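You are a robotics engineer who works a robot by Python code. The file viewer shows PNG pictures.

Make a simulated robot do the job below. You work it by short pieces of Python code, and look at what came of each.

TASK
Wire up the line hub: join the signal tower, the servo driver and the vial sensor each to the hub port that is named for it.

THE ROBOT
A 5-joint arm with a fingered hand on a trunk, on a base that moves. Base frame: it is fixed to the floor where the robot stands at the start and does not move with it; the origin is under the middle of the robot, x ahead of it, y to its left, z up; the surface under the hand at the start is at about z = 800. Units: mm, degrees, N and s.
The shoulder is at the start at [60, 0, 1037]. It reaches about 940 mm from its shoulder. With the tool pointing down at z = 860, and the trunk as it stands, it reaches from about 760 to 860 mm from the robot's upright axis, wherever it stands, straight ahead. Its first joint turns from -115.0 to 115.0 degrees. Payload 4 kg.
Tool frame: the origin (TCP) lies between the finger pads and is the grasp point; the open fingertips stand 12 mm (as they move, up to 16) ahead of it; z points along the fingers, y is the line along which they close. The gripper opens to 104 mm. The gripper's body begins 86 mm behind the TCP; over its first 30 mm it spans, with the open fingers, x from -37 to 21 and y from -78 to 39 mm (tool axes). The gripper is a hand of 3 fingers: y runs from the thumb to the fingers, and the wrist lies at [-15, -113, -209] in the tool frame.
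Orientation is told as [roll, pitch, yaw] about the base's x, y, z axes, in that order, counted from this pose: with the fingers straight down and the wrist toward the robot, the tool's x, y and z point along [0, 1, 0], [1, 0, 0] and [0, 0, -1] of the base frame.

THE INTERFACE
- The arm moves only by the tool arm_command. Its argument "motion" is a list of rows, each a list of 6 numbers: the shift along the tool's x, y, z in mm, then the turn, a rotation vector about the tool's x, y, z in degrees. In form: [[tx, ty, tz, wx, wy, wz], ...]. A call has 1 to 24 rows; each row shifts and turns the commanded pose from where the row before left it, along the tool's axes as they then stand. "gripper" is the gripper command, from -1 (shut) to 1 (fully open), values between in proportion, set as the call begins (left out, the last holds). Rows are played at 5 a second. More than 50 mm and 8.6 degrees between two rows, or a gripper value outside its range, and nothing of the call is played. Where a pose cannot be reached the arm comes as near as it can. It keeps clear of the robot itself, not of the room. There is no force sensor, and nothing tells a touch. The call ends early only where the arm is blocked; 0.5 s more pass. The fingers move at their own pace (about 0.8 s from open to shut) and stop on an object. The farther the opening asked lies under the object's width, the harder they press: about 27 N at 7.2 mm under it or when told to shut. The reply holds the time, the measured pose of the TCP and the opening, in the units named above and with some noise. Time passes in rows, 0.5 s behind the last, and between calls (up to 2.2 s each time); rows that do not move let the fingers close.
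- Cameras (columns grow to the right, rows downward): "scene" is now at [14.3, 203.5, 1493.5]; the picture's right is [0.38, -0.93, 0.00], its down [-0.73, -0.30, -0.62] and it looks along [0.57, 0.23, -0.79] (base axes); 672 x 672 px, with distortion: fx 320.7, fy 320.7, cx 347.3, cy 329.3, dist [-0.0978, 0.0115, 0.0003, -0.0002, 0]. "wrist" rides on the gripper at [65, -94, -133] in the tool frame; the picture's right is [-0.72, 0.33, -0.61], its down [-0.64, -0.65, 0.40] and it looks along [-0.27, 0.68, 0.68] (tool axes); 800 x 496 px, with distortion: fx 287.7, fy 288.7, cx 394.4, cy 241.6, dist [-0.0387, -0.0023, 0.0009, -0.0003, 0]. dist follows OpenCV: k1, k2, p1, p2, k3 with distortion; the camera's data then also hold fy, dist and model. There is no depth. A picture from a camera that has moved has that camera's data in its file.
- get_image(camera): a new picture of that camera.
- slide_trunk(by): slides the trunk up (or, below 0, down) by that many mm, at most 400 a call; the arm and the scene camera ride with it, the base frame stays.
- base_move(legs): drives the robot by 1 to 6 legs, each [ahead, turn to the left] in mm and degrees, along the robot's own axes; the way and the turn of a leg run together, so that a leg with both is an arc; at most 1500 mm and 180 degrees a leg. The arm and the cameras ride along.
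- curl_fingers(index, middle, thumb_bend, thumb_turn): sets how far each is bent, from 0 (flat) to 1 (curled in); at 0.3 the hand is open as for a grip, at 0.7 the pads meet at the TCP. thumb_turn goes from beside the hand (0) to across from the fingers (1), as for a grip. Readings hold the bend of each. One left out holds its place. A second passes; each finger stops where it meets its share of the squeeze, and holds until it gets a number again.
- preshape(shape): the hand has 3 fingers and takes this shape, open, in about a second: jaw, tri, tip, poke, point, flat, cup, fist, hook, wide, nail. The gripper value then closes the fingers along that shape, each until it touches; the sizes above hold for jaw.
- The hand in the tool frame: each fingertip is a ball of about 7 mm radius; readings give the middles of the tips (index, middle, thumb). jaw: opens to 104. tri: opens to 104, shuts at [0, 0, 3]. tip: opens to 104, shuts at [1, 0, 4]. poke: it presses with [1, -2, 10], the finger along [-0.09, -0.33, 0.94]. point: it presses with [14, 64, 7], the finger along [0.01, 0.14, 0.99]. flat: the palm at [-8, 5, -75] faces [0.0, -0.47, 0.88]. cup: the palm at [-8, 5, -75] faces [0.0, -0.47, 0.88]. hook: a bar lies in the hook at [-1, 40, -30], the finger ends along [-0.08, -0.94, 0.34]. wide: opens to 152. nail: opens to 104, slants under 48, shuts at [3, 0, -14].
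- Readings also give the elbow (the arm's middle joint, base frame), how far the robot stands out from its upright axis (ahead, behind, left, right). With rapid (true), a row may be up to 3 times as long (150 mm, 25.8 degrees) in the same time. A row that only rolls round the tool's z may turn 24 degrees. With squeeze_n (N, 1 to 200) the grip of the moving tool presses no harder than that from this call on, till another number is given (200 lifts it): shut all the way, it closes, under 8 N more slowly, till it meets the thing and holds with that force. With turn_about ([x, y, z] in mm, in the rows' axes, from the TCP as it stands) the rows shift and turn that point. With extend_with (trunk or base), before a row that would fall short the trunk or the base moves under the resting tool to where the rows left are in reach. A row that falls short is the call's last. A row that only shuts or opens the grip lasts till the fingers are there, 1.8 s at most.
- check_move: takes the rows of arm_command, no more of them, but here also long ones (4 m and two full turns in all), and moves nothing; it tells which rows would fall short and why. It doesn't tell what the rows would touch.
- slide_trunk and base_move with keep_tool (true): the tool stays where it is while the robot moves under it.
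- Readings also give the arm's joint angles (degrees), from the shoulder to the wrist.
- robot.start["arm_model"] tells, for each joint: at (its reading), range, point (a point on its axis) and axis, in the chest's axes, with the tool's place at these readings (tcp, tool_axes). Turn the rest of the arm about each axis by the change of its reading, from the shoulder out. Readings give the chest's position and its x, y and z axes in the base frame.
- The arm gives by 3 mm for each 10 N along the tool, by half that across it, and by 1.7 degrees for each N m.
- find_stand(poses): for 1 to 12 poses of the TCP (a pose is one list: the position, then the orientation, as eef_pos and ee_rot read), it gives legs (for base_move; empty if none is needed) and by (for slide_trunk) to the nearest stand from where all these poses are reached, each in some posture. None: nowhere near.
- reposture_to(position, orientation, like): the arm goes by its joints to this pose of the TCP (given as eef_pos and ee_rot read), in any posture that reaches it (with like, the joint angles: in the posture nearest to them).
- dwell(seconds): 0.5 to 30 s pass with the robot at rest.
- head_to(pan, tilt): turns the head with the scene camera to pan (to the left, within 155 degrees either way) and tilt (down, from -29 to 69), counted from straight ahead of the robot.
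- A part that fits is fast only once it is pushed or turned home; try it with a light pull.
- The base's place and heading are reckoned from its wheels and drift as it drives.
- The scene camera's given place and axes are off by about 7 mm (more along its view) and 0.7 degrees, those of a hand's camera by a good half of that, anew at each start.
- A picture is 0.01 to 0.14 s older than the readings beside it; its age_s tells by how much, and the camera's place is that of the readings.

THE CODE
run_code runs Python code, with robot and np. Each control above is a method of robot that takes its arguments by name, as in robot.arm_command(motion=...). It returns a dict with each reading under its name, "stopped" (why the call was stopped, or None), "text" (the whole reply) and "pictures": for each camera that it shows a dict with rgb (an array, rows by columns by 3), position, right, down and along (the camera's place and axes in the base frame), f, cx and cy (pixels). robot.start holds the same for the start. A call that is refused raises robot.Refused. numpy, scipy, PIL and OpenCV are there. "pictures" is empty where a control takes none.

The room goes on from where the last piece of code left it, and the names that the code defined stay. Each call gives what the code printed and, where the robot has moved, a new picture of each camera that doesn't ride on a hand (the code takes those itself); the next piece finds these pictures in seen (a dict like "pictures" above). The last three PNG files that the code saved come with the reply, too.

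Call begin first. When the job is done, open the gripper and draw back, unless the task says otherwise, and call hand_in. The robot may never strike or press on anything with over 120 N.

Request:
begin()

```text
The code runs in /workdir/runs/start0.
t: 0.0
eef_pos: [564.4, 5.7, 1019.3]
ee_rot: [-0.5, 0.0, -0.3]
finger_gap: 103.8
shape: jaw
bend: [0.3, 0.3, 0.3, 0.97]
fingertips: [[6.2, 57.8, 2.2], [-10.9, 59.2, 3.7], [0.3, -58.8, 2.9]]
joint angles: [0.9, 4.6, 0.0, 115.2, 0.0, 23.3, -0.8]
elbow: [124.3, 0.5, 1371.5]
trunk travel left (down, up): [-550.0, 440.0]
robot x, y, heading: [3.0, -0.2, -0.0]
stands out: [640.0, 286.0, 326.0, 326.0]
chest position: [0.5, 0.6, 1036.4]
chest axes: [[1.0, 0.0, 0.0], [0.0, 1.0, -0.0001], [0.0, 0.0001, 1.0]]
head pan, tilt: [22.3, 51.9]
at 0 s; pictures: scene
```

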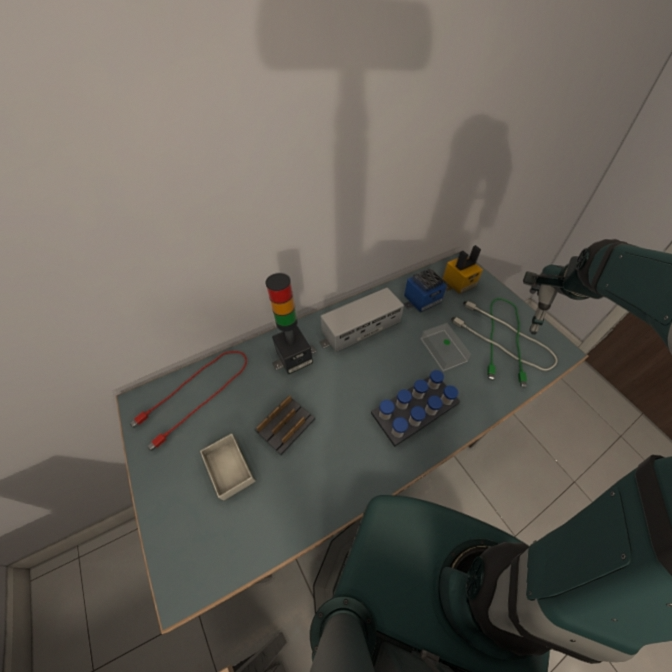

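```python
import json
from PIL import Image
s=robot.start
for k,v in s.items():
    if k not in('pictures','text'): print(k,v)
p=s['pictures']['scene']
print({k:v for k,v in p.items() if k!='rgb'})
w=robot.get_image(camera='wrist')
print(w.keys())
pw=w['pictures']['wrist']
print({k:v for k,v in pw.items() if k!='rgb'})
Image.fromarray(pw['rgb']).save('w0.png')
Image.fromarray(p['rgb'][220:520,100:600]).resize((1500,900),Image.LANCZOS).save('s0.png')
```

```text
stopped None
t 0.0
eef_pos [564.4, 5.7, 1019.3]
ee_rot [-0.5, 0.0, -0.3]
finger_gap 103.8
shape jaw
bend [0.3, 0.3, 0.3, 0.97]
fingertips [[6.2, 57.8, 2.2], [-10.9, 59.2, 3.7], [0.3, -58.8, 2.9]]
joint angles [0.9, 4.6, 0.0, 115.2, 0.0, 23.3, -0.8]
elbow [124.3, 0.5, 1371.5]
trunk travel left (down, up) [-550.0, 440.0]
robot x, y, heading [3.0, -0.2, -0.0]
stands out [640.0, 286.0, 326.0, 326.0]
chest position [0.5, 0.6, 1036.4]
chest axes [[1.0, 0.0, 0.0], [0.0, 1.0, -0.0001], [0.0, 0.0001, 1.0]]
head pan, tilt [22.3, 51.9]
arm_model {'at': [0.93, 4.59, 0.0, 115.15, 0.0, 23.25, -0.76], 'range': [[-112.0, 112.0], [-18.0, 155.0], [0.0, 0.0], [2.0, 147.0], [0.0, 0.0], [-115.0, 115.0], [-172.0, 172.0]], 'point': [[60.0, -0.1, -99.9], [60.0, -0.1, 0.1], [68.1, -0.2, 101.5], [124.4, -1.2, 335.4], [241.4, -3.1, 311.5], [450.8, -6.5, 191.9], [492.9, -7.1, 136.0]], 'axis': [[0.0, 0.0001, -1.0], [0.0163, 0.9999, 0.0001], [0.0, 0.0, 0.0], [0.0163, 0.9999, 0.0001], [0.0, 0.0, 0.0], [0.0163, 0.9999, 0.0001], [0.6018, -0.0097, -0.7986]], 'slides': [False, False, False, False, False, False, False], 'tcp': [564.3, 6.3, -17.5], 'tool_axes': [[0.0056, 1.0, -0.008], [1.0, -0.0056, 0.0], [0.0, -0.008, -1.0]]}
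{'position': array([  14.3,  203.5, 1493.5]), 'right': array([ 3.798e-01, -9.251e-01,  1.000e-04]), 'down': array([-0.7282, -0.299 , -0.6167]), 'along': array([ 0.5705,  0.2342, -0.7872]), 'f': 320.7, 'cx': 347.3, 'cy': 329.3, 'fy': 320.7, 'dist': array([-0.0978,  0.0115,  0.0003, -0.0002,  0.    ]), 'model': 'radial', 'age_s': 0.025}
dict_keys(['stopped', 'text', 'taken', 'pictures'])
{'position': array([ 472.4,   73.6, 1152.3]), 'right': array([ 0.3218, -0.7159,  0.6196]), 'down': array([-0.6562, -0.6403, -0.3991]), 'along': array([ 0.6825, -0.2782, -0.6759]), 'f': 287.7, 'cx': 394.4, 'cy': 241.6, 'fy': 288.7, 'dist': array([-0.0387, -0.0023,  0.0009, -0.0003,  0.    ]), 'model': 'radial', 'age_s': 0.045}
at 0 s; pictures: w0.png, s0.png
```

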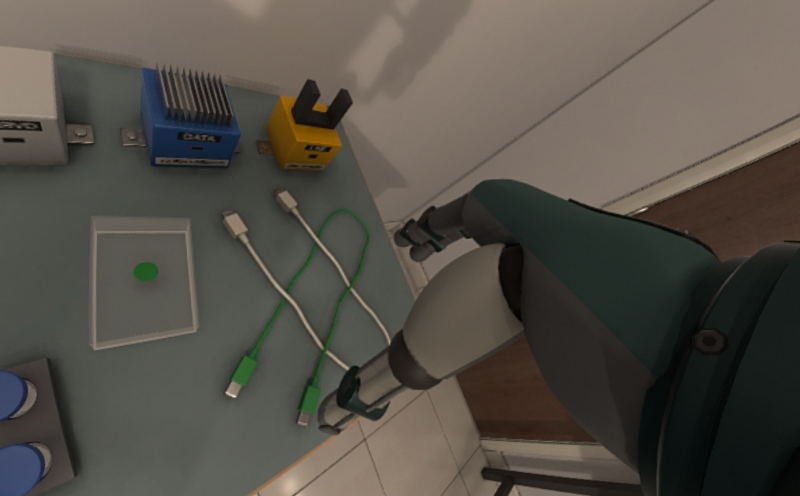

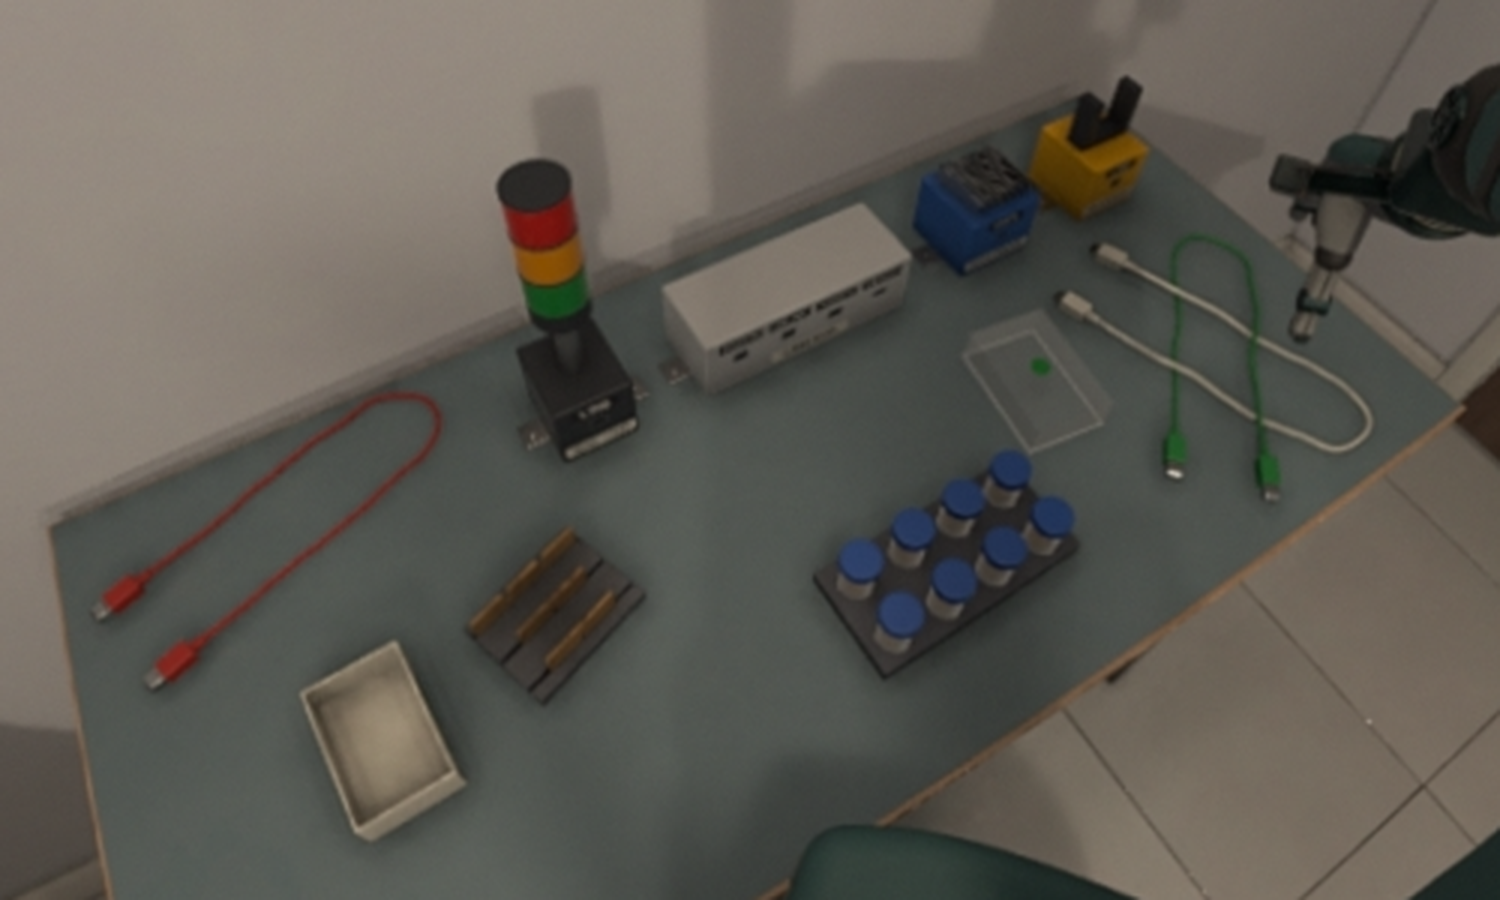

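```python
import cv2, time
from scipy.spatial.transform import Rotation as Rot
from scipy.optimize import least_squares
np.set_printoptions(precision=3,suppress=True,linewidth=160)
def camK(p):
    return np.array([[p['f'],0,p['cx']],[0,p.get('fy',p['f']),p['cy']],[0,0,1.]]),np.array(p['dist'],float)
def camR(p):
    M=np.array([p['right'],p['down'],p['along']],float).T
    u,_,vt=np.linalg.svd(M); return u@vt
def proj(p,X):
    X=np.atleast_2d(np.array(X,float)); K,d=camK(p)
    Xc=(X-p['position'])@camR(p)
    x=Xc[:,0]/Xc[:,2]; y=Xc[:,1]/Xc[:,2]; r2=x*x+y*y
    rad=1+d[0]*r2+d[1]*r2**2+d[4]*r2**3
    xd=x*rad+2*d[2]*x*y+d[3]*(r2+2*x*x); yd=y*rad+d[2]*(r2+2*y*y)+2*d[3]*x*y
    uv=np.c_[K[0,0]*xd+K[0,2],K[1,1]*yd+K[1,2]]
    uv[(Xc[:,2]<=1)|(r2>4.5)]=-1e4
    return uv
def ray(p,uv):
    K,d=camK(p)
    n=cv2.undistortPointsIter(np.array(uv,float).reshape(-1,1,2),K,d,None,None,(3,60,1e-9)).reshape(-1,2)
    r=np.c_[n,np.ones(len(n))]@camR(p).T
    return r/np.linalg.norm(r,axis=1)[:,None]
def onz(p,uv,z=800):
    r=ray(p,uv); return p['position']+r*((z-p['position'][2])/r[:,2])[:,None]
def tri(obs):
    A=np.zeros((3,3));b=np.zeros(3)
    for p,uv in obs:
        r=ray(p,uv)[0];M=np.eye(3)-np.outer(r,r);A+=M;b+=M@p['position']
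    X=np.linalg.solve(A,b)
    return X,[np.round(proj(p,X)[0]-uv,1) for p,uv in obs]
def ortho(p,x0,x1,y0,y1,z=800,sc=1.0,grid=50,name=None):
    xs=np.arange(x1,x0,-1/sc); ys=np.arange(y1,y0,-1/sc)
    X,Y=np.meshgrid(xs,ys,indexing='ij')
    uv=proj(p,np.c_[X.ravel(),Y.ravel(),np.full(X.size,z)]).reshape(X.shape+(2,)).astype(np.float32)
    im=cv2.remap(p['rgb'],uv[...,0],uv[...,1],cv2.INTER_CUBIC)
    im=np.ascontiguousarray(np.clip(im.astype(float)*1.4,0,255).astype(np.uint8))
    if grid:
        ov=im.copy()
        for x in np.arange(np.ceil(x0/grid)*grid,x1,grid):
            r=int(round((x1-x)*sc)); cv2.line(ov,(0,r),(im.shape[1],r),(255,255,0),1); cv2.putText(im,str(int(x)),(2,r-2),0,0.4,(255,255,255),1);cv2.putText(ov,str(int(x)),(2,r-2),0,0.4,(255,255,255),1)
        for y in np.arange(np.ceil(y0/grid)*grid,y1,grid):
            c=int(round((y1-y)*sc)); cv2.line(ov,(c,0),(c,im.shape[0]),(255,255,0),1); cv2.putText(im,str(int(y)),(c+2,12),0,0.4,(255,255,255),1);cv2.putText(ov,str(int(y)),(c+2,12),0,0.4,(255,255,255),1)
        im=cv2.addWeighted(im,0.8,ov,0.2,0)
    if name: Image.fromarray(im).save(name)
    return im
ps0=s['pictures']['scene']; pw0=pw
ortho(ps0,250,950,-300,1000,sc=1.2,name='o0.png');
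```

```text
at 0 s; pictures: o0.png
```

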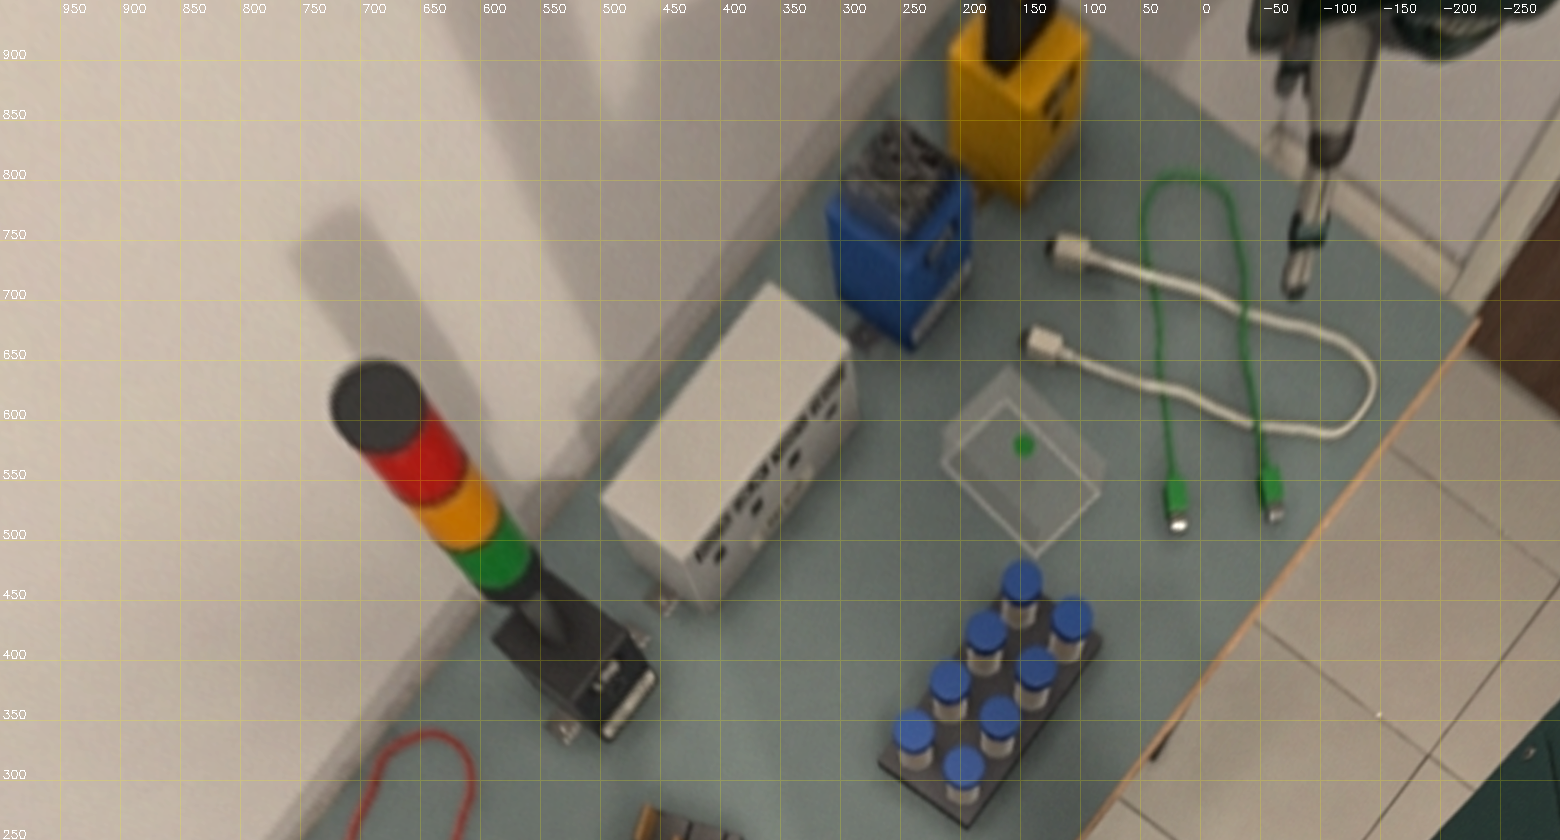

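```python
ortho(ps0,-250,1000,-300,1150,sc=0.9,name='o0.png');
print(onz(ps0,[[117,396],[163,632],[586,355],[460,251]]))
```

```text
[[ 105.329  858.805  800.   ]
 [-207.665  451.389  800.   ]
 [ 682.394 -227.556  800.   ]
 [ 985.7    178.689  800.   ]]
at 0 s; pictures: o0.png
```

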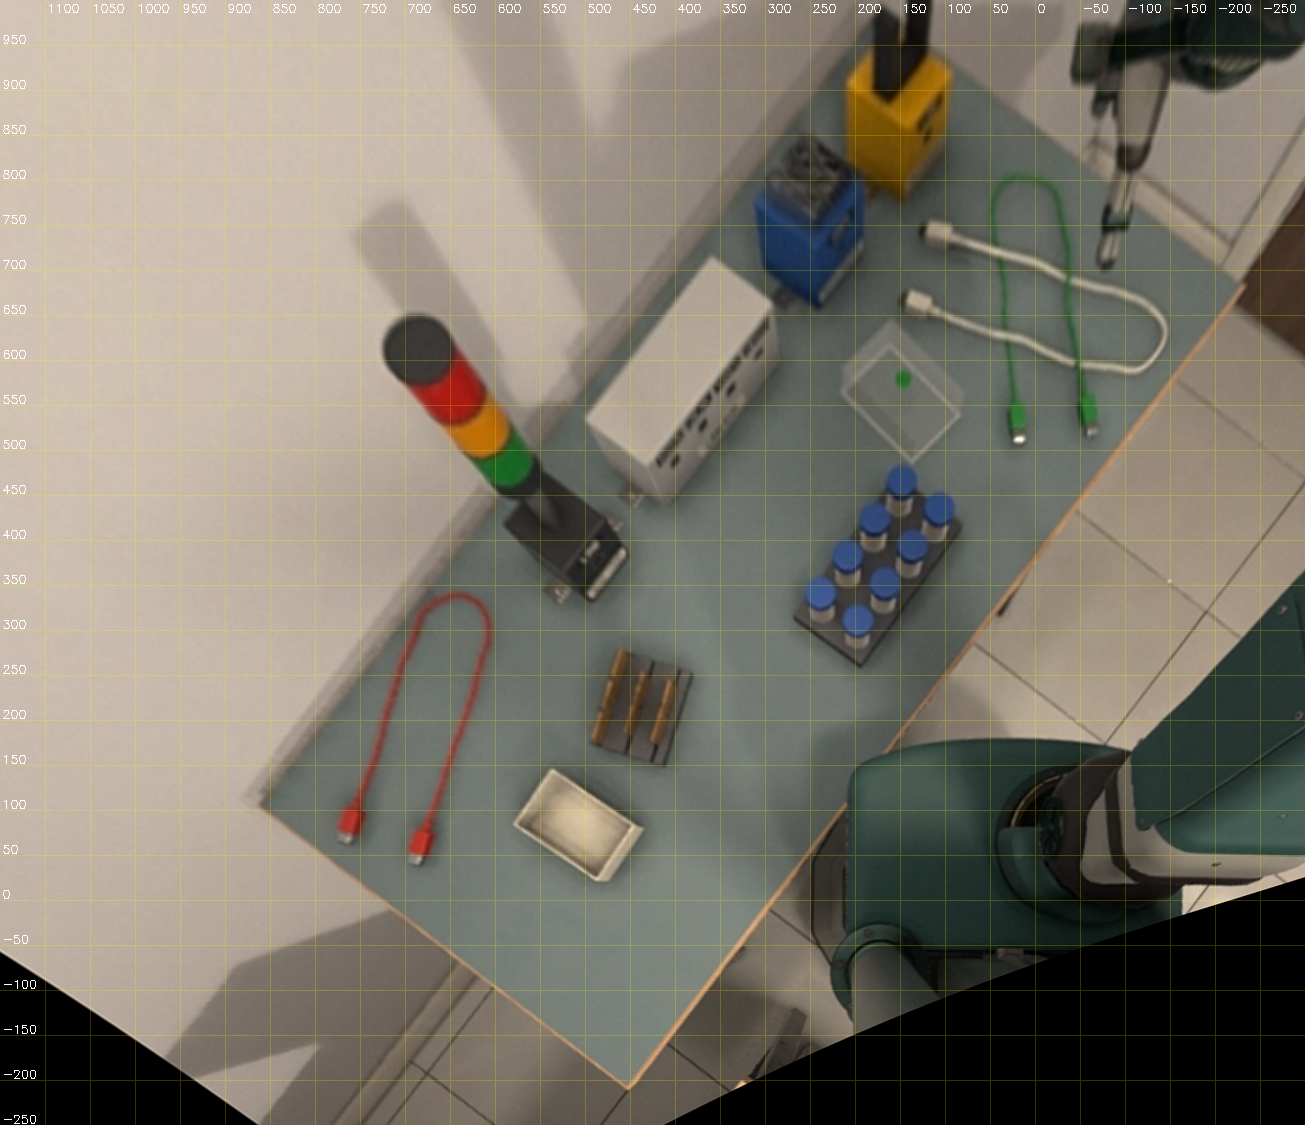

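```python
ims=[];views=[]
for pan,tilt in [(-40,50),(-110,50),(110,55),(155,55)]:
    r=robot.head_to(pan=pan,tilt=tilt)
    p=r['pictures'].get('scene') or robot.get_image(camera='scene')['pictures']['scene']
    views.append(p); ims.append(p['rgb'])
Image.fromarray(np.vstack([np.hstack(ims[:2]),np.hstack(ims[2:])])).save('room.png')
print(r['text'])
r=robot.head_to(pan=30,tilt=52)
```

```text
t: 8.6
eef_pos: [564.4, 5.7, 1019.3]
ee_rot: [-0.5, 0.0, -0.3]
finger_gap: 103.8
shape: jaw
bend: [0.3, 0.3, 0.3, 0.97]
fingertips: [[6.2, 57.8, 2.2], [-10.9, 59.2, 3.7], [0.3, -58.8, 2.9]]
joint angles: [0.9, 4.6, 0.0, 115.2, 0.0, 23.3, -0.8]
elbow: [124.3, 0.5, 1371.5]
trunk travel left (down, up): [-550.0, 440.0]
robot x, y, heading: [3.0, -0.2, -0.0]
stands out: [640.0, 286.0, 326.0, 326.0]
chest position: [0.5, 0.6, 1036.4]
chest axes: [[1.0, 0.0, 0.0], [0.0, 1.0, -0.0001], [0.0, 0.0001, 1.0]]
head pan, tilt: [154.7, 55.1]
at 11 s; pictures: scene, room.png
```

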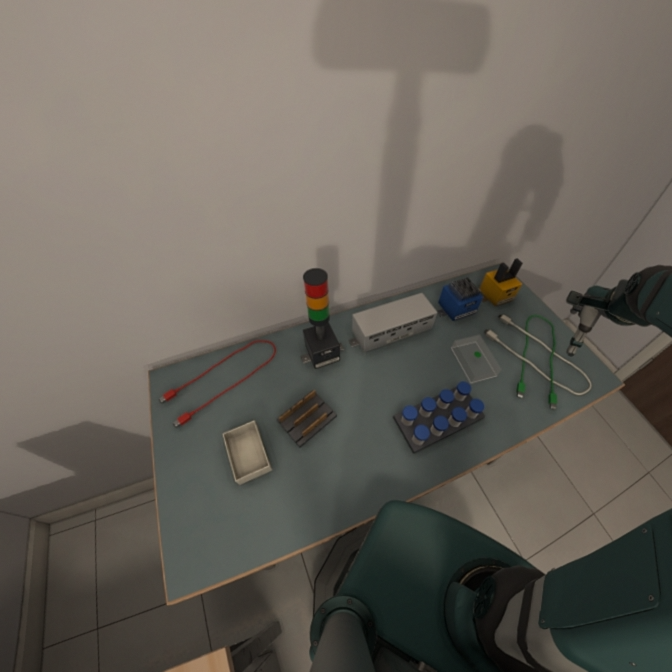

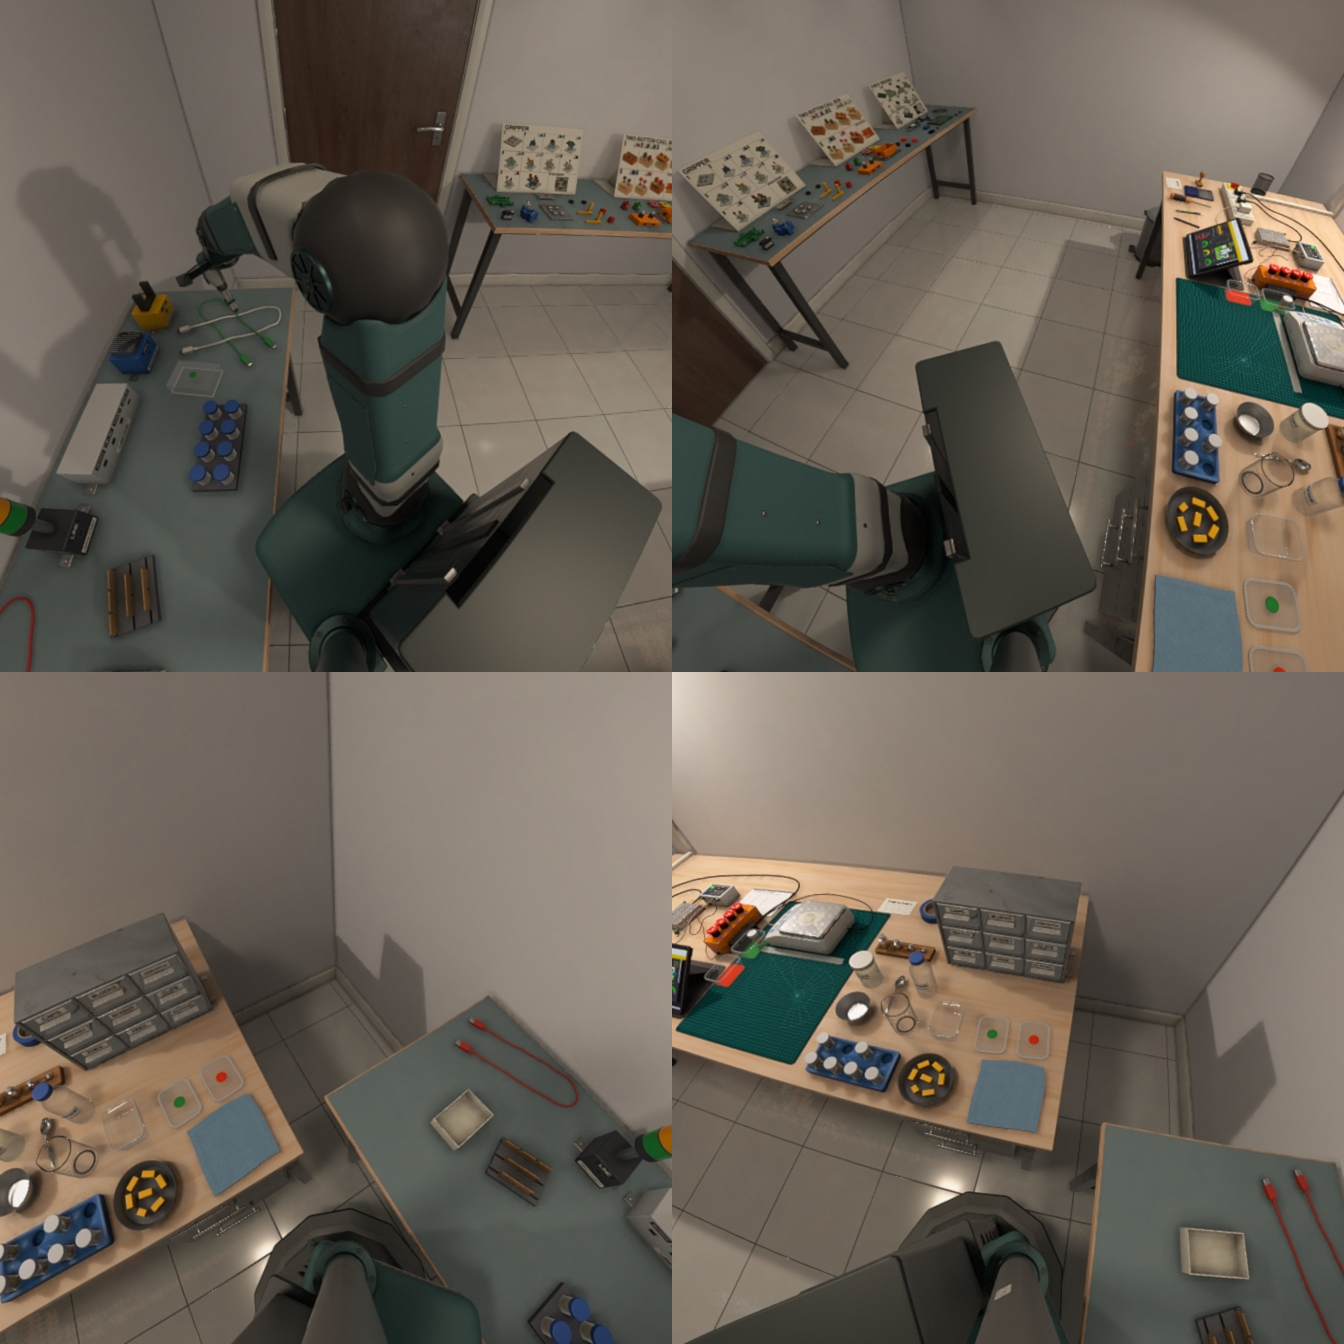

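```python
TH=np.radians(52.65)
U=np.array([np.cos(TH),np.sin(TH),0]);V=np.array([-np.sin(TH),np.cos(TH),0]);Z=np.array([0,0,1.])
RT=np.c_[U,V,Z]
def T2B(q): return np.array(q,float)@RT.T
def B2T(q): return np.array(q,float)@RT
def toT(p):
    q=dict(p)
    for k in('position','right','down','along'): q[k]=B2T(p[k])
    return q
a=[ortho(toT(v),-1500,900,-1500,1000,z=800,sc=0.3,grid=200) for v in views]
Image.fromarray(np.vstack([np.hstack(a[:2]),np.hstack(a[2:])])).save('m1.png')
a=[ortho(toT(v),-1500,900,-1500,1000,z=0,sc=0.3,grid=200) for v in views]
Image.fromarray(np.vstack([np.hstack(a[:2]),np.hstack(a[2:])])).save('m2.png')
ortho(toT(seen['scene']),180,800,-750,500,sc=1.25,name='o0.png');
```

```text
at 11 s; pictures: m1.png, m2.png, o0.png
```

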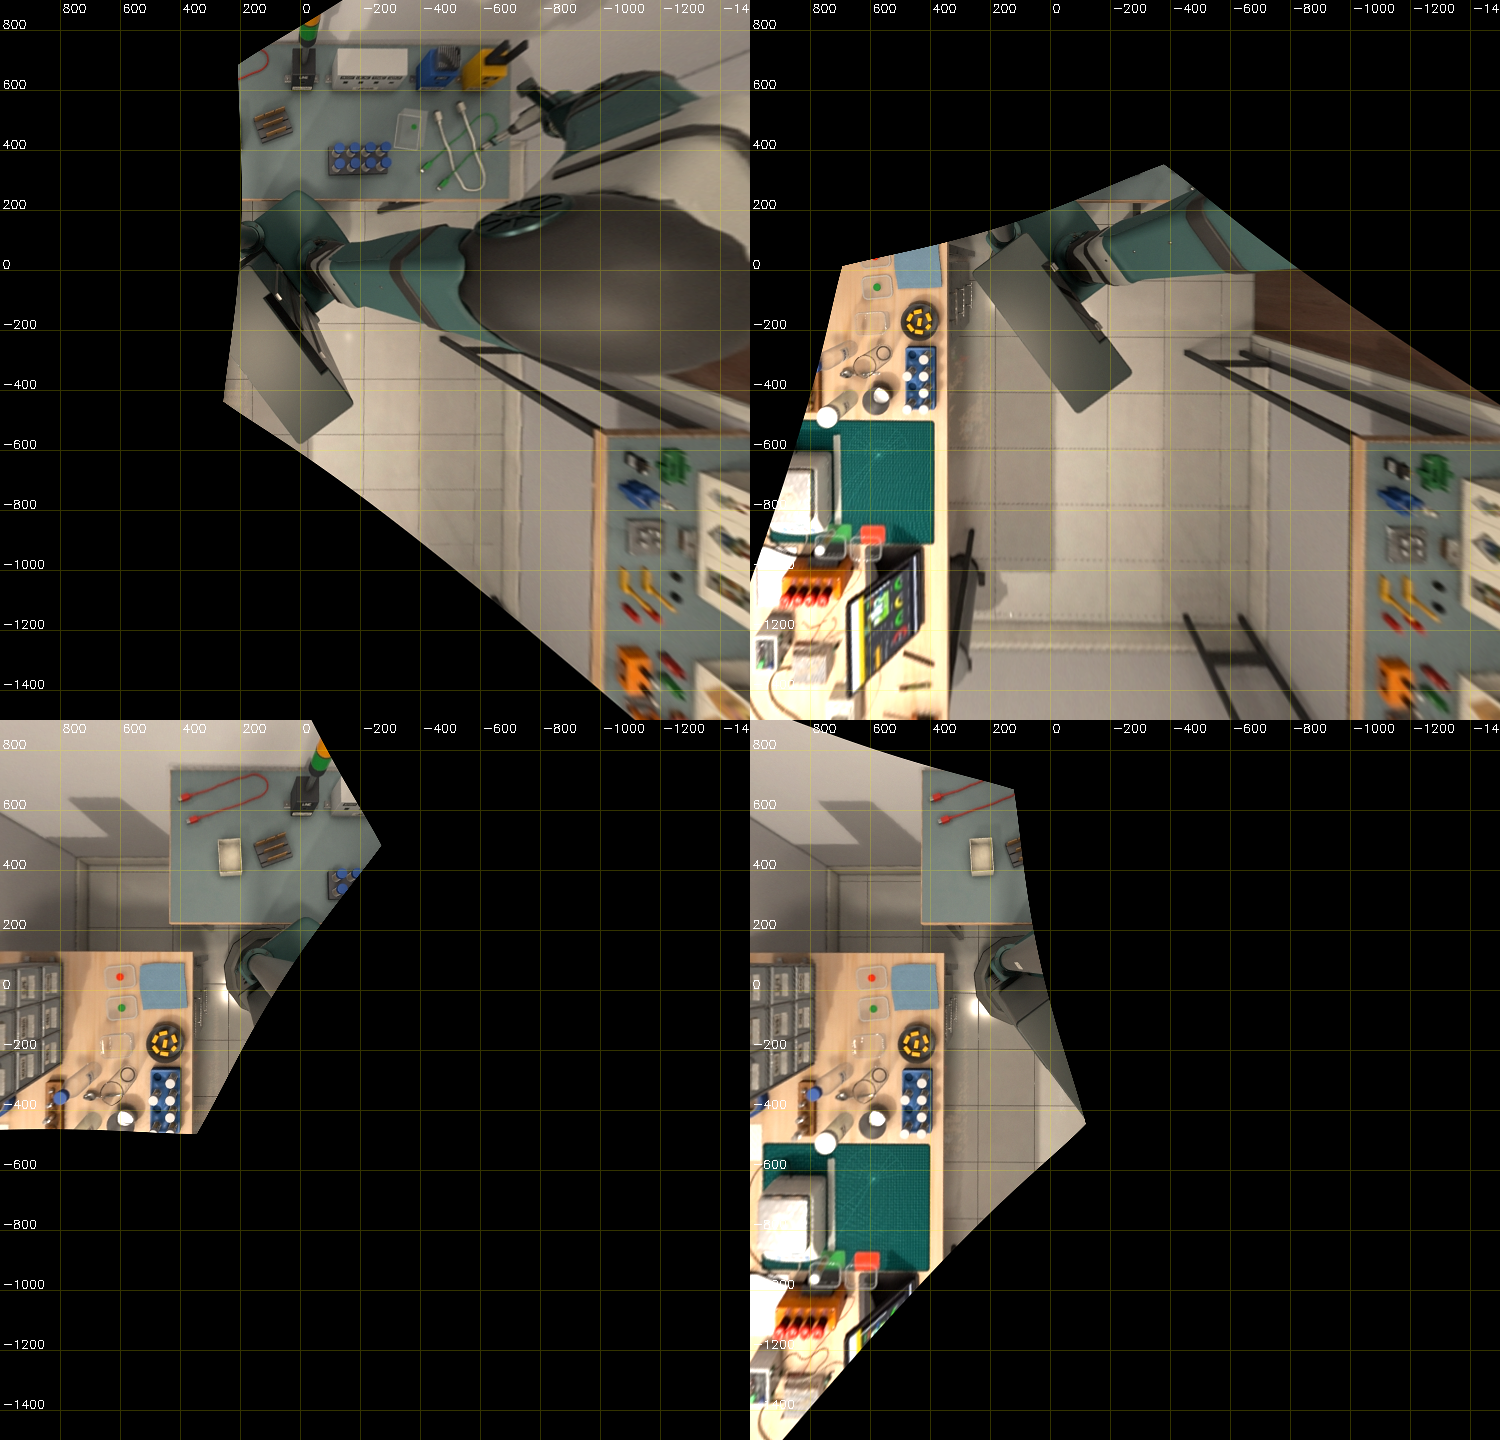

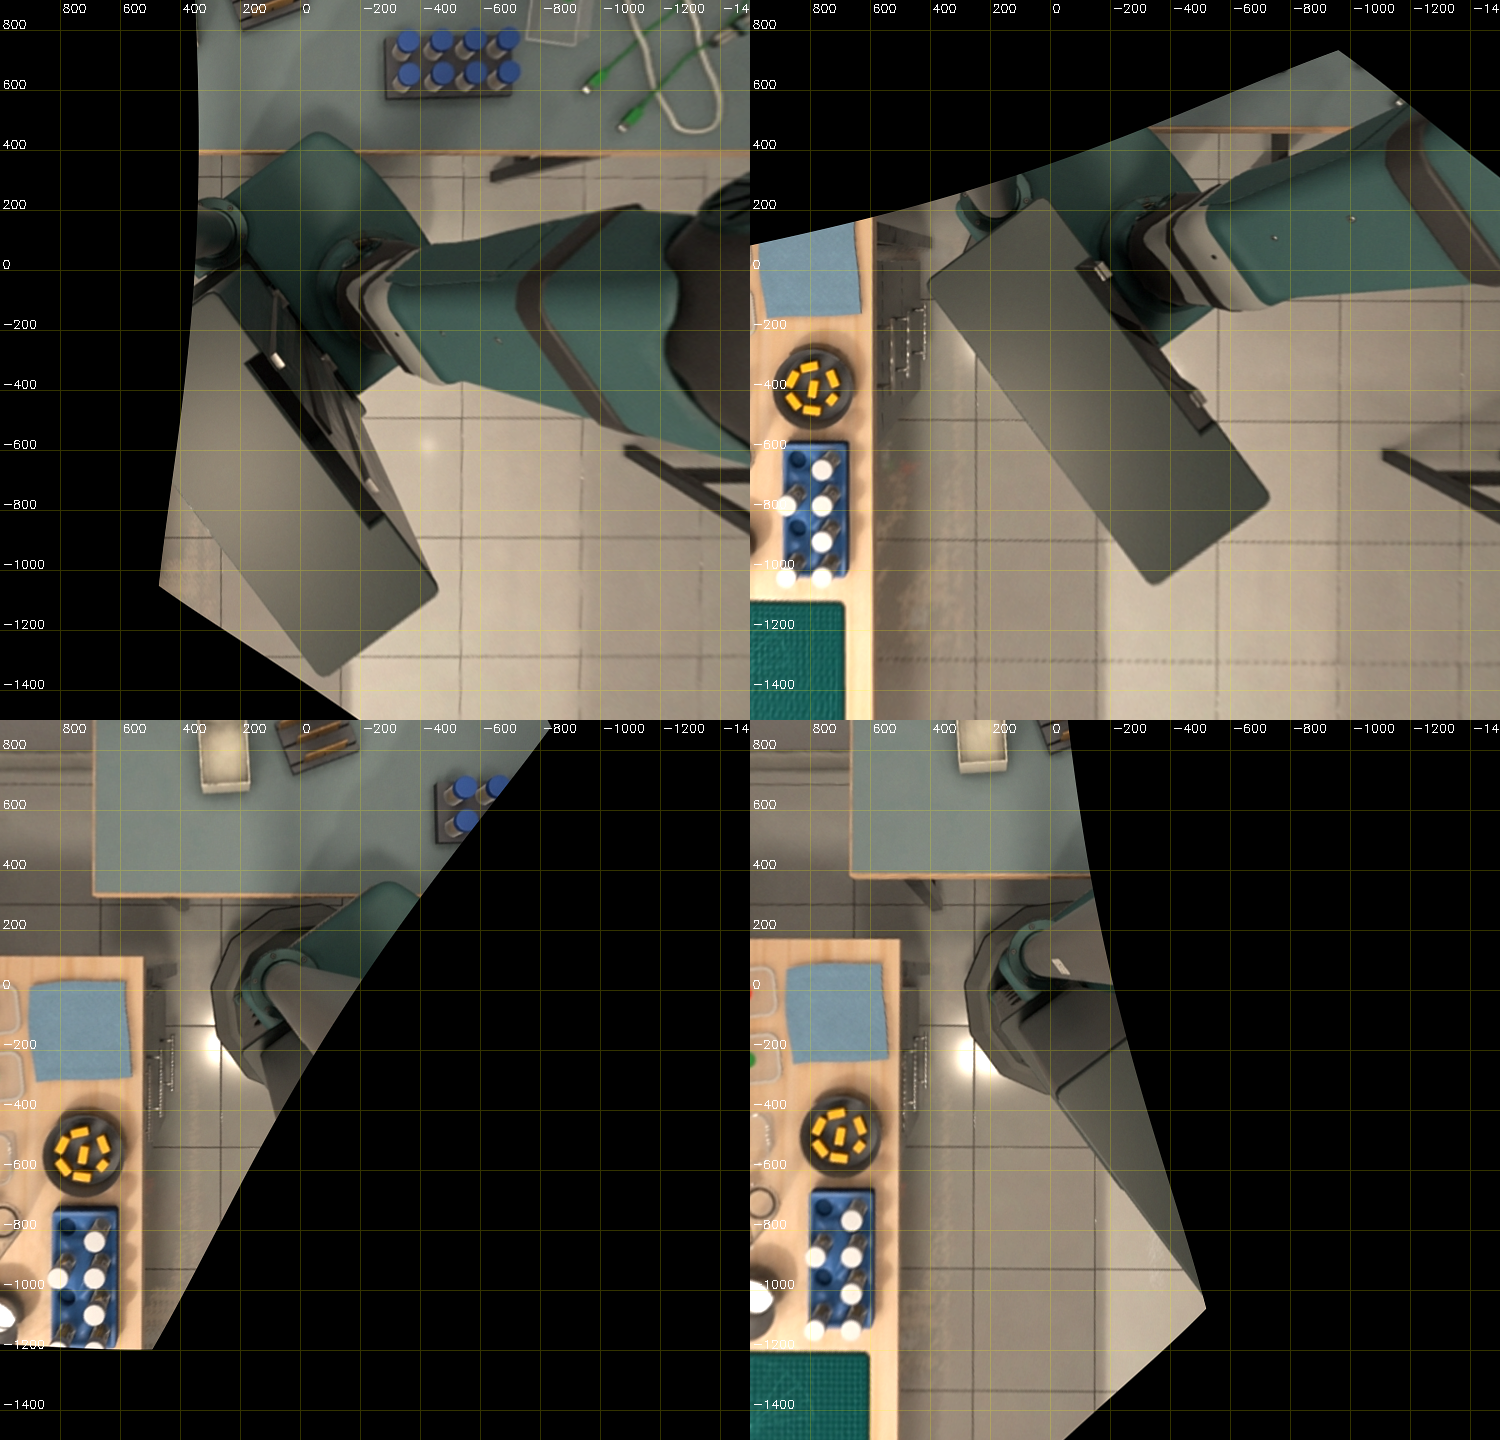

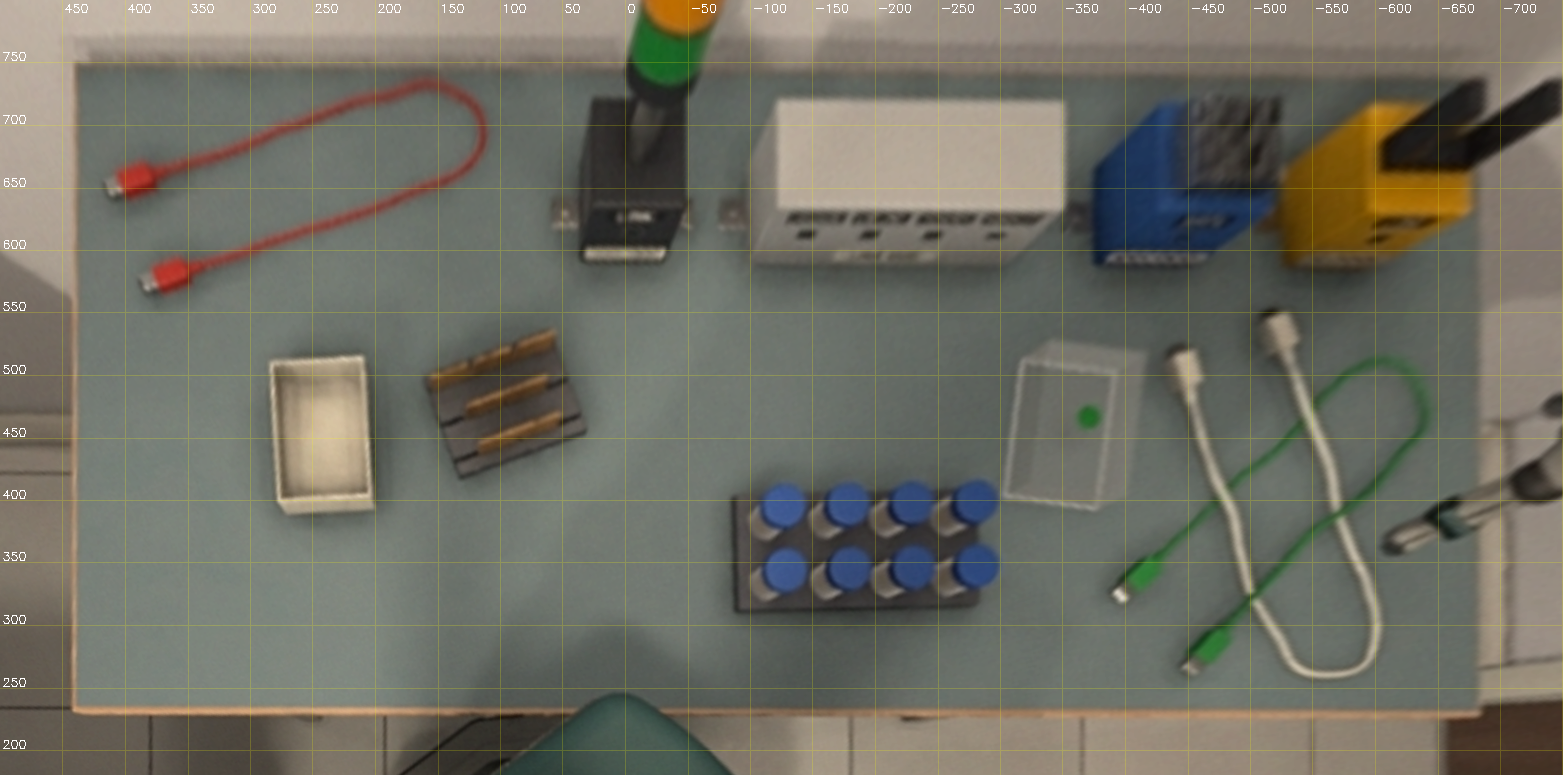

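```python
AM=s['arm_model']; JI=[0,1,3,5,6]
AT=np.array(AM['at'])[JI]; PT=np.array(AM['point'])[JI]; AX=np.array(AM['axis'])[JI]; AX/=np.linalg.norm(AX,axis=1)[:,None]
RG=np.array(AM['range'])[JI]
def orth(M):
    u,_,vt=np.linalg.svd(M); return u@vt
TCP0=np.array(AM['tcp']); TR0=orth(np.array(AM['tool_axes']).T)
R0=np.array([[0,1,0],[1,0,0],[0,0,-1.]]).T
def rpy2R(e): return Rot.from_euler('xyz',e,degrees=True).as_matrix()@R0
def R2rpy(R): return Rot.from_matrix(R@R0.T).as_euler('xyz',degrees=True)
def rv(v): return Rot.from_rotvec(np.radians(v)).as_matrix()
def rvec(R): return np.degrees(Rot.from_matrix(R).as_rotvec())
def _rod(a,t):
    K=np.array([[0,-a[2],a[1]],[a[2],0,-a[0]],[-a[1],a[0],0]]); return np.eye(3)+np.sin(t)*K+(1-np.cos(t))*K@K
def fk_c(q,full=False):
    R=np.eye(3);t=np.zeros(3);pts=[]
    for i in range(5):
        pts.append(R@PT[i]+t)
        Ri=_rod(AX[i],np.radians(q[i]-AT[i])); t=t+R@(PT[i]-Ri@PT[i]); R=R@Ri
    if full: return R@TCP0+t,R@TR0,pts
    return R@TCP0+t,R@TR0
class S: pass
def upd(r):
    if 'eef_pos' in r:
        S.r=r; S.p=B2T(r['eef_pos']); S.R=RT.T@rpy2R(r['ee_rot']); S.q=np.array(r['joint angles'])[JI]
        S.cp=B2T(r['chest position']); S.cR=RT.T@orth(np.array(r['chest axes']).T)
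        b=r['robot x, y, heading']; S.base=np.r_[B2T([b[0],b[1],0])[:2],b[2]-np.degrees(TH)]
    return r
def fk(q,ch=None,full=False):
    cp,cR=ch if ch is not None else (S.cp,S.cR)
    o=fk_c(q,full)
    if full: return cp+cR@o[0],cR@o[1],[cp+cR@x for x in o[2]]
    return cp+cR@o[0],cR@o[1]
def chest(u,v,h,z): return (np.array([u,v,z],float),rv([0,0,h]))
upd(r); print(S.p,S.q,S.base,fk(S.q)[0],rvec(fk(S.q)[1].T@S.R))
# wrist camera in tool frame
Rb=rpy2R(s['ee_rot']); CAMP=Rb.T@(pw0['position']-s['eef_pos']); CAMR=Rb.T@camR(pw0); print(CAMP,CAMR.T)
BOX={'table':([232,-680,770],[748,442,800]),'wall':([755,-1600,0],[900,1500,2500]),
 'hub':([590,-308,800],[675,-98,866]),'towerb':([590,-35,800],[675,38,872]),'tower':([600,-28,860],[660,30,1060]),
 'servo':([586,-462,800],[665,-375,895]),'sensor':([586,-600,800],[660,-525,925]),
 'vials':([310,-285,800],[410,-85,860]),'clear':([390,-385,800],[512,-300,850]),'pcb':([415,30,800],[530,162,850]),'tray':([388,200,800],[505,285,840])}
HAND=[([0,0,0],10),([0,-25,-20],14),([0,-40,-55],20),([0,-50,-90],26),([6,25,-15],12),([-11,25,-15],12),([0,35,-45],20),([0,25,-75],24),([-6,0,-100],32),([-8,-45,-110],34),([-10,-45,-140],42),([-12,-80,-170],48),([-15,-113,-209],58),([65,-94,-133],24),([35,-80,-135],20)]
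OPEN=[([6,59,3],8),([-11,59,3],8),([0,-60,2],8),([0,55,-30],18),([0,-60,-35],14)]
def clearance(q,ch=None,opn=False,skip=(),skiptip=False):
    p,R,J=fk(q,ch,True)
    sp=[(p+R@np.array(c,float),rr,i) for i,(c,rr) in enumerate(HAND+(OPEN if opn else [])) if not(skiptip and i in(0,1,4,5))]
    for t in np.linspace(0,1,6): sp.append((J[2]*(1-t)+J[3]*t,70,'fore')); sp.append((J[1]*(1-t)+J[2]*t,75,'upper'))
    best=(1e9,)
    C=np.array([x[0] for x in sp]);Rr=np.array([x[1] for x in sp])
    for n,(lo,hi) in BOX.items():
        if n in skip: continue
        d=np.linalg.norm(np.maximum(np.maximum(np.array(lo)-C,C-np.array(hi)),0),axis=1)-Rr
        i=d.argmin()
        if d[i]<best[0]: best=(round(d[i],1),n,sp[i][2])
    return best
def ik(p,R,q0=None,ch=None,wr=1.0):
    q0=S.q if q0 is None else q0
    def f(q):
        pp,RR=fk(q,ch); return np.r_[(pp-p)*10,wr*rvec(R.T@RR)]
    o=least_squares(f,np.clip(q0,RG[:,0]+.01,RG[:,1]-.01),bounds=(RG[:,0],RG[:,1]))
    pp,RR=fk(o.x,ch); return o.x,np.linalg.norm(pp-p),rvec(RR@R.T)
def ik_look(cam,tgt,q0=None,ch=None,px=(-0.35,0.0)):
    q0=S.q if q0 is None else q0
    d0=np.array([px[0],px[1],1.]);d0/=np.linalg.norm(d0)
    def f(q):
        pp,RR=fk(q,ch); c=pp+RR@CAMP; d=np.array(tgt)-c; d/=np.linalg.norm(d)
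        return np.r_[c-cam,100*(RR@CAMR@d0-d)]
    o=least_squares(f,q0,bounds=(RG[:,0],RG[:,1])); return o.x,o.fun
for cam,tgt in [([430,-200,930],[592,-200,835]),([430,-420,930],[592,-450,835]),([430,0,950],[592,0,835])]:
    q,e=ik_look(cam,tgt); print(q,e,fk(q)[0],clearance(q,opn=True))
```

```text
[ 346.943 -445.209 1019.3  ] [  0.9   4.6 115.2  23.3  -0.8] [  1.661  -2.506 -52.65 ] [ 348.027 -444.247 1018.323] [-0.109 -0.013  0.042]
[  66.254  -92.354 -133.583] [[-0.72   0.326 -0.613]
 [-0.64  -0.653  0.405]
 [-0.269  0.684  0.678]]
[ -43.96    34.541  132.118  -41.455 -172.   ] [ 0.619  6.647  0.233 -0.977 -8.956 -0.23 ] [ 580.445 -150.808  849.576] (np.float64(-18.0), 'table', 18)
[-18.658  45.45  110.767 -29.911 167.679] [  6.469  14.579   1.753 -10.554 -20.995  -1.879] [ 578.096 -421.139  829.489] (np.float64(-32.0), 'clear', 8)
[-58.034  21.425 125.52  -22.635 -63.426] [0. 0. 0. 0. 0. 0.] [598.362 -19.866 905.024] (np.float64(-15.3), 'tower', 6)
at 11 s; pictures: none, as the robot has not moved
```

```python
def wcam(q,ch=None):
    p,R=fk(q,ch); c=dict(pw0); c['position']=p+R@CAMP; M=R@CAMR; c['right'],c['down'],c['along']=M.T; return c
from scipy.optimize import minimize
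def find_view(tgt,pref,ch=None,clr=30,n=12,wdir=200,q0=None,opn=True,seed=0):
    tgt=np.array(tgt,float);pref=np.array(pref,float);pref/=np.linalg.norm(pref)
    rng=np.random.default_rng(seed);out=[]
    def cost(q):
        c=wcam(q,ch); d=tgt-c['position']; D=np.linalg.norm(d); dc=(d/D)@np.c_[c['right'],c['down'],c['along']]
        x=dc[0]/max(dc[2],.05);y=dc[1]/max(dc[2],.05)
        pen=max(0,x+0.2)*600+max(0,-0.9-x)*600+max(0,abs(y)-0.5)*600+max(0,.4-dc[2])*2000
        return D+wdir*np.arccos(np.clip(d@pref/D,-1,1))+pen+10*max(0,clr-clearance(q,ch,opn)[0])+20*np.sum(np.maximum(0,RG[:,0]+3-q)+np.maximum(0,q-RG[:,1]+3))
    for k in range(n):
        qq=(S.q if q0 is None else q0)+rng.normal(size=5)*[25,15,15,30,50]*(k>0)
        o=minimize(cost,qq,method='Nelder-Mead',options=dict(maxfev=500,initial_simplex=np.vstack([qq,qq+np.eye(5)*10])))
        out.append((o.fun,o.x))
    out.sort(key=lambda t:t[0]); return out
t0=time.time()
for tgt in ([592,-200,835],[588,-480,835],[592,0,835]):
    o=find_view(tgt,[1,0,-0.4],n=6)
    for c,q in o[:3]: print(round(c),q,fk(q)[0],wcam(q)['position'],clearance(q,opn=True))
    print(time.time()-t0)
```

```text
138 [-38.341  35.778 123.194 -59.723 -99.774] [ 630.331 -237.656  925.813] [ 463.634 -200.     886.346] (np.float64(30.0), 'hub', 18)
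247 [-23.034  25.992 141.593 -72.822 -30.794] [ 492.223 -312.439  929.351] [ 379.419 -178.932  914.705] (np.float64(30.0), 'vials', 13)
267 [-38.75   19.097 138.177 -65.666 -83.574] [ 565.457 -212.97  1006.788] [ 409.596 -159.967  946.276] (np.float64(63.4), 'vials', 13)
2.666785478591919
247 [ -2.333  44.691  90.757 -12.197 -16.05 ] [ 498.263 -596.27   863.964] [ 457.861 -444.971  942.954] (np.float64(33.5), 'sensor', 18)
254 [ -1.259  42.553  96.429 -17.277 -12.081] [ 478.606 -588.967  862.338] [ 441.769 -436.766  941.339] (np.float64(31.6), 'table', 17)
280 [ -3.602  47.174  97.806 -37.06   25.246] [ 533.617 -576.172  873.978] [ 482.479 -430.104  956.515] (np.float64(30.0), 'sensor', 15)
5.321961879730225
245 [-47.761  29.968 144.034 -79.142 -28.057] [542.365 -94.363 904.942] [384.391 -19.024 893.475] (np.float64(34.0), 'vials', 'fore')
293 [-48.095  18.422 136.81  -16.469  14.906] [495.056 -60.555 843.287] [410.981   8.673 980.773] (np.float64(30.0), 'table', 17)
340 [-68.588  27.609 105.268  24.304 -77.601] [571.089  72.187 880.345] [ 448.81    58.799 1005.373] (np.float64(30.0), 'tower', 17)
8.044974088668823
at 11 s; pictures: none, as the robot has not moved
```

```python
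LOG=[]
def rows_from(poses):
    rows=[]
    for (p0,Ra),(p1,Rb_) in zip(poses[:-1],poses[1:]):
        rows.append([float(x) for x in np.r_[Ra.T@(p1-p0),rvec(Ra.T@Rb_)]])
    return rows
def play(rows,**kw):
    for i in range(0,len(rows),24):
        r=upd(robot.arm_command(motion=rows[i:i+24],**kw))
        LOG.append((S.q.copy(),S.p.copy(),S.R.copy(),S.cp.copy(),S.cR.copy()))
        if r['stopped']: print('STOPPED',r['stopped']); return r
    return r
def pathclear(qs,ch=None,**kw):
    best=(1e9,)
    for a,b in zip(qs[:-1],qs[1:]):
        for t in np.linspace(0,1,15):
            c=clearance(a+(b-a)*t,ch,**kw)
            if c[0]<best[0]: best=c
    return best
def goq(*qs,step=30,ang=6,minclr=10,opn=True,skip=(),**kw):
    qs=[S.q.copy()]+[np.array(q,float) for q in qs]
    c=pathclear(qs,opn=opn,skip=skip)
    if c[0]<minclr: raise Exception('clearance %s'%(c,))
    poses=[fk(qs[0])]
    for a,b in zip(qs[:-1],qs[1:]):
        n=1
        while True:
            ps=[fk(a+(b-a)*k/n) for k in range(n+1)]; rw=np.array(rows_from(ps))
            if np.linalg.norm(rw[:,:3],axis=1).max()<=step and np.linalg.norm(rw[:,3:],axis=1).max()<=ang: break
            n+=1
        poses+=ps[1:]
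    r=play(rows_from(poses),**kw)
    print('q',S.q,'err',S.q-qs[-1],'p',S.p,'clr',c)
    return r
SH={}
def snap(name=None,cam='wrist'):
    g=robot.get_image(camera=cam); p=toT(g['pictures'][cam]); p['tp']=S.p.copy();p['tR']=S.R.copy();p['q']=S.q.copy();p['ch']=(S.cp.copy(),S.cR.copy())
    if name: SH[name]=p
    return p
def show(p,name,box=None,sc=2,gain=1.3,grid=0,pts=None):
    im=p['rgb']; x0,y0,x1,y1=box if box else (0,0,im.shape[1],im.shape[0])
    x0=max(int(x0),0);y0=max(int(y0),0);x1=min(int(x1),im.shape[1]);y1=min(int(y1),im.shape[0])
    c=cv2.resize(np.ascontiguousarray(im[y0:y1,x0:x1]),None,fx=sc,fy=sc,interpolation=cv2.INTER_CUBIC)
    c=np.ascontiguousarray(np.clip(c.astype(float)*gain,0,255).astype(np.uint8))
    f=lambda x,y:(int(round((x-x0+.5)*sc-.5)),int(round((y-y0+.5)*sc-.5)))
    if grid:
        for x in range(-(-x0//grid)*grid,x1,grid):
            X=f(x,0)[0]; cv2.line(c,(X,0),(X,8),(255,255,0),1); cv2.putText(c,str(x),(X+2,20),0,0.4,(255,255,0),1)
            for y in range(-(-y0//grid)*grid,y1,grid): cv2.circle(c,f(x,y),1,(255,255,0),-1)
        for y in range(-(-y0//grid)*grid,y1,grid):
            Y=f(0,y)[1]; cv2.line(c,(0,Y),(8,Y),(255,255,0),1); cv2.putText(c,str(y),(10,Y+4),0,0.4,(255,255,0),1)
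    if pts is not None:
        for x,y in pts: cv2.drawMarker(c,f(x,y),(255,0,255),cv2.MARKER_CROSS,9,1)
    if name: Image.fromarray(c).save(name)
    return c
r=goq([-38.75,19.1,138.2,-65.7,-83.6])
print(r['text'])
show(snap('h1'),'a.png');
```

```text
q [-38.6  19.1 138.2 -65.8 -83.5] err [ 0.15  0.    0.   -0.1   0.1 ] p [ 564.562 -215.097 1007.2  ] clr (np.float64(63.3), 'vials', 13)
t: 15.9
eef_pos: [513.5, 318.3, 1007.2]
ee_rot: [-84.9, -4.3, 91.4]
finger_gap: 103.8
shape: jaw
bend: [0.3, 0.3, 0.3, 0.97]
fingertips: [[6.2, 57.8, 2.2], [-10.9, 59.2, 3.7], [0.3, -58.8, 2.9]]
joint angles: [-38.6, 19.1, 0.0, 138.2, 0.0, -65.8, -83.5]
elbow: [174.7, 88.7, 1345.1]
joints allow a turn about the tool's z of: [0.0, -10.0]
trunk travel left (down, up): [-550.0, 440.0]
robot x, y, heading: [3.0, -0.2, -0.0]
stands out: [526.0, 286.0, 393.0, 326.0]
chest position: [0.6, 0.7, 1036.4]
chest axes: [[1.0, 0.0, -0.0001], [0.0, 1.0, -0.0002], [0.0001, 0.0002, 1.0]]
head pan, tilt: [29.9, 52.0]
at 16 s; pictures: scene, a.png
```

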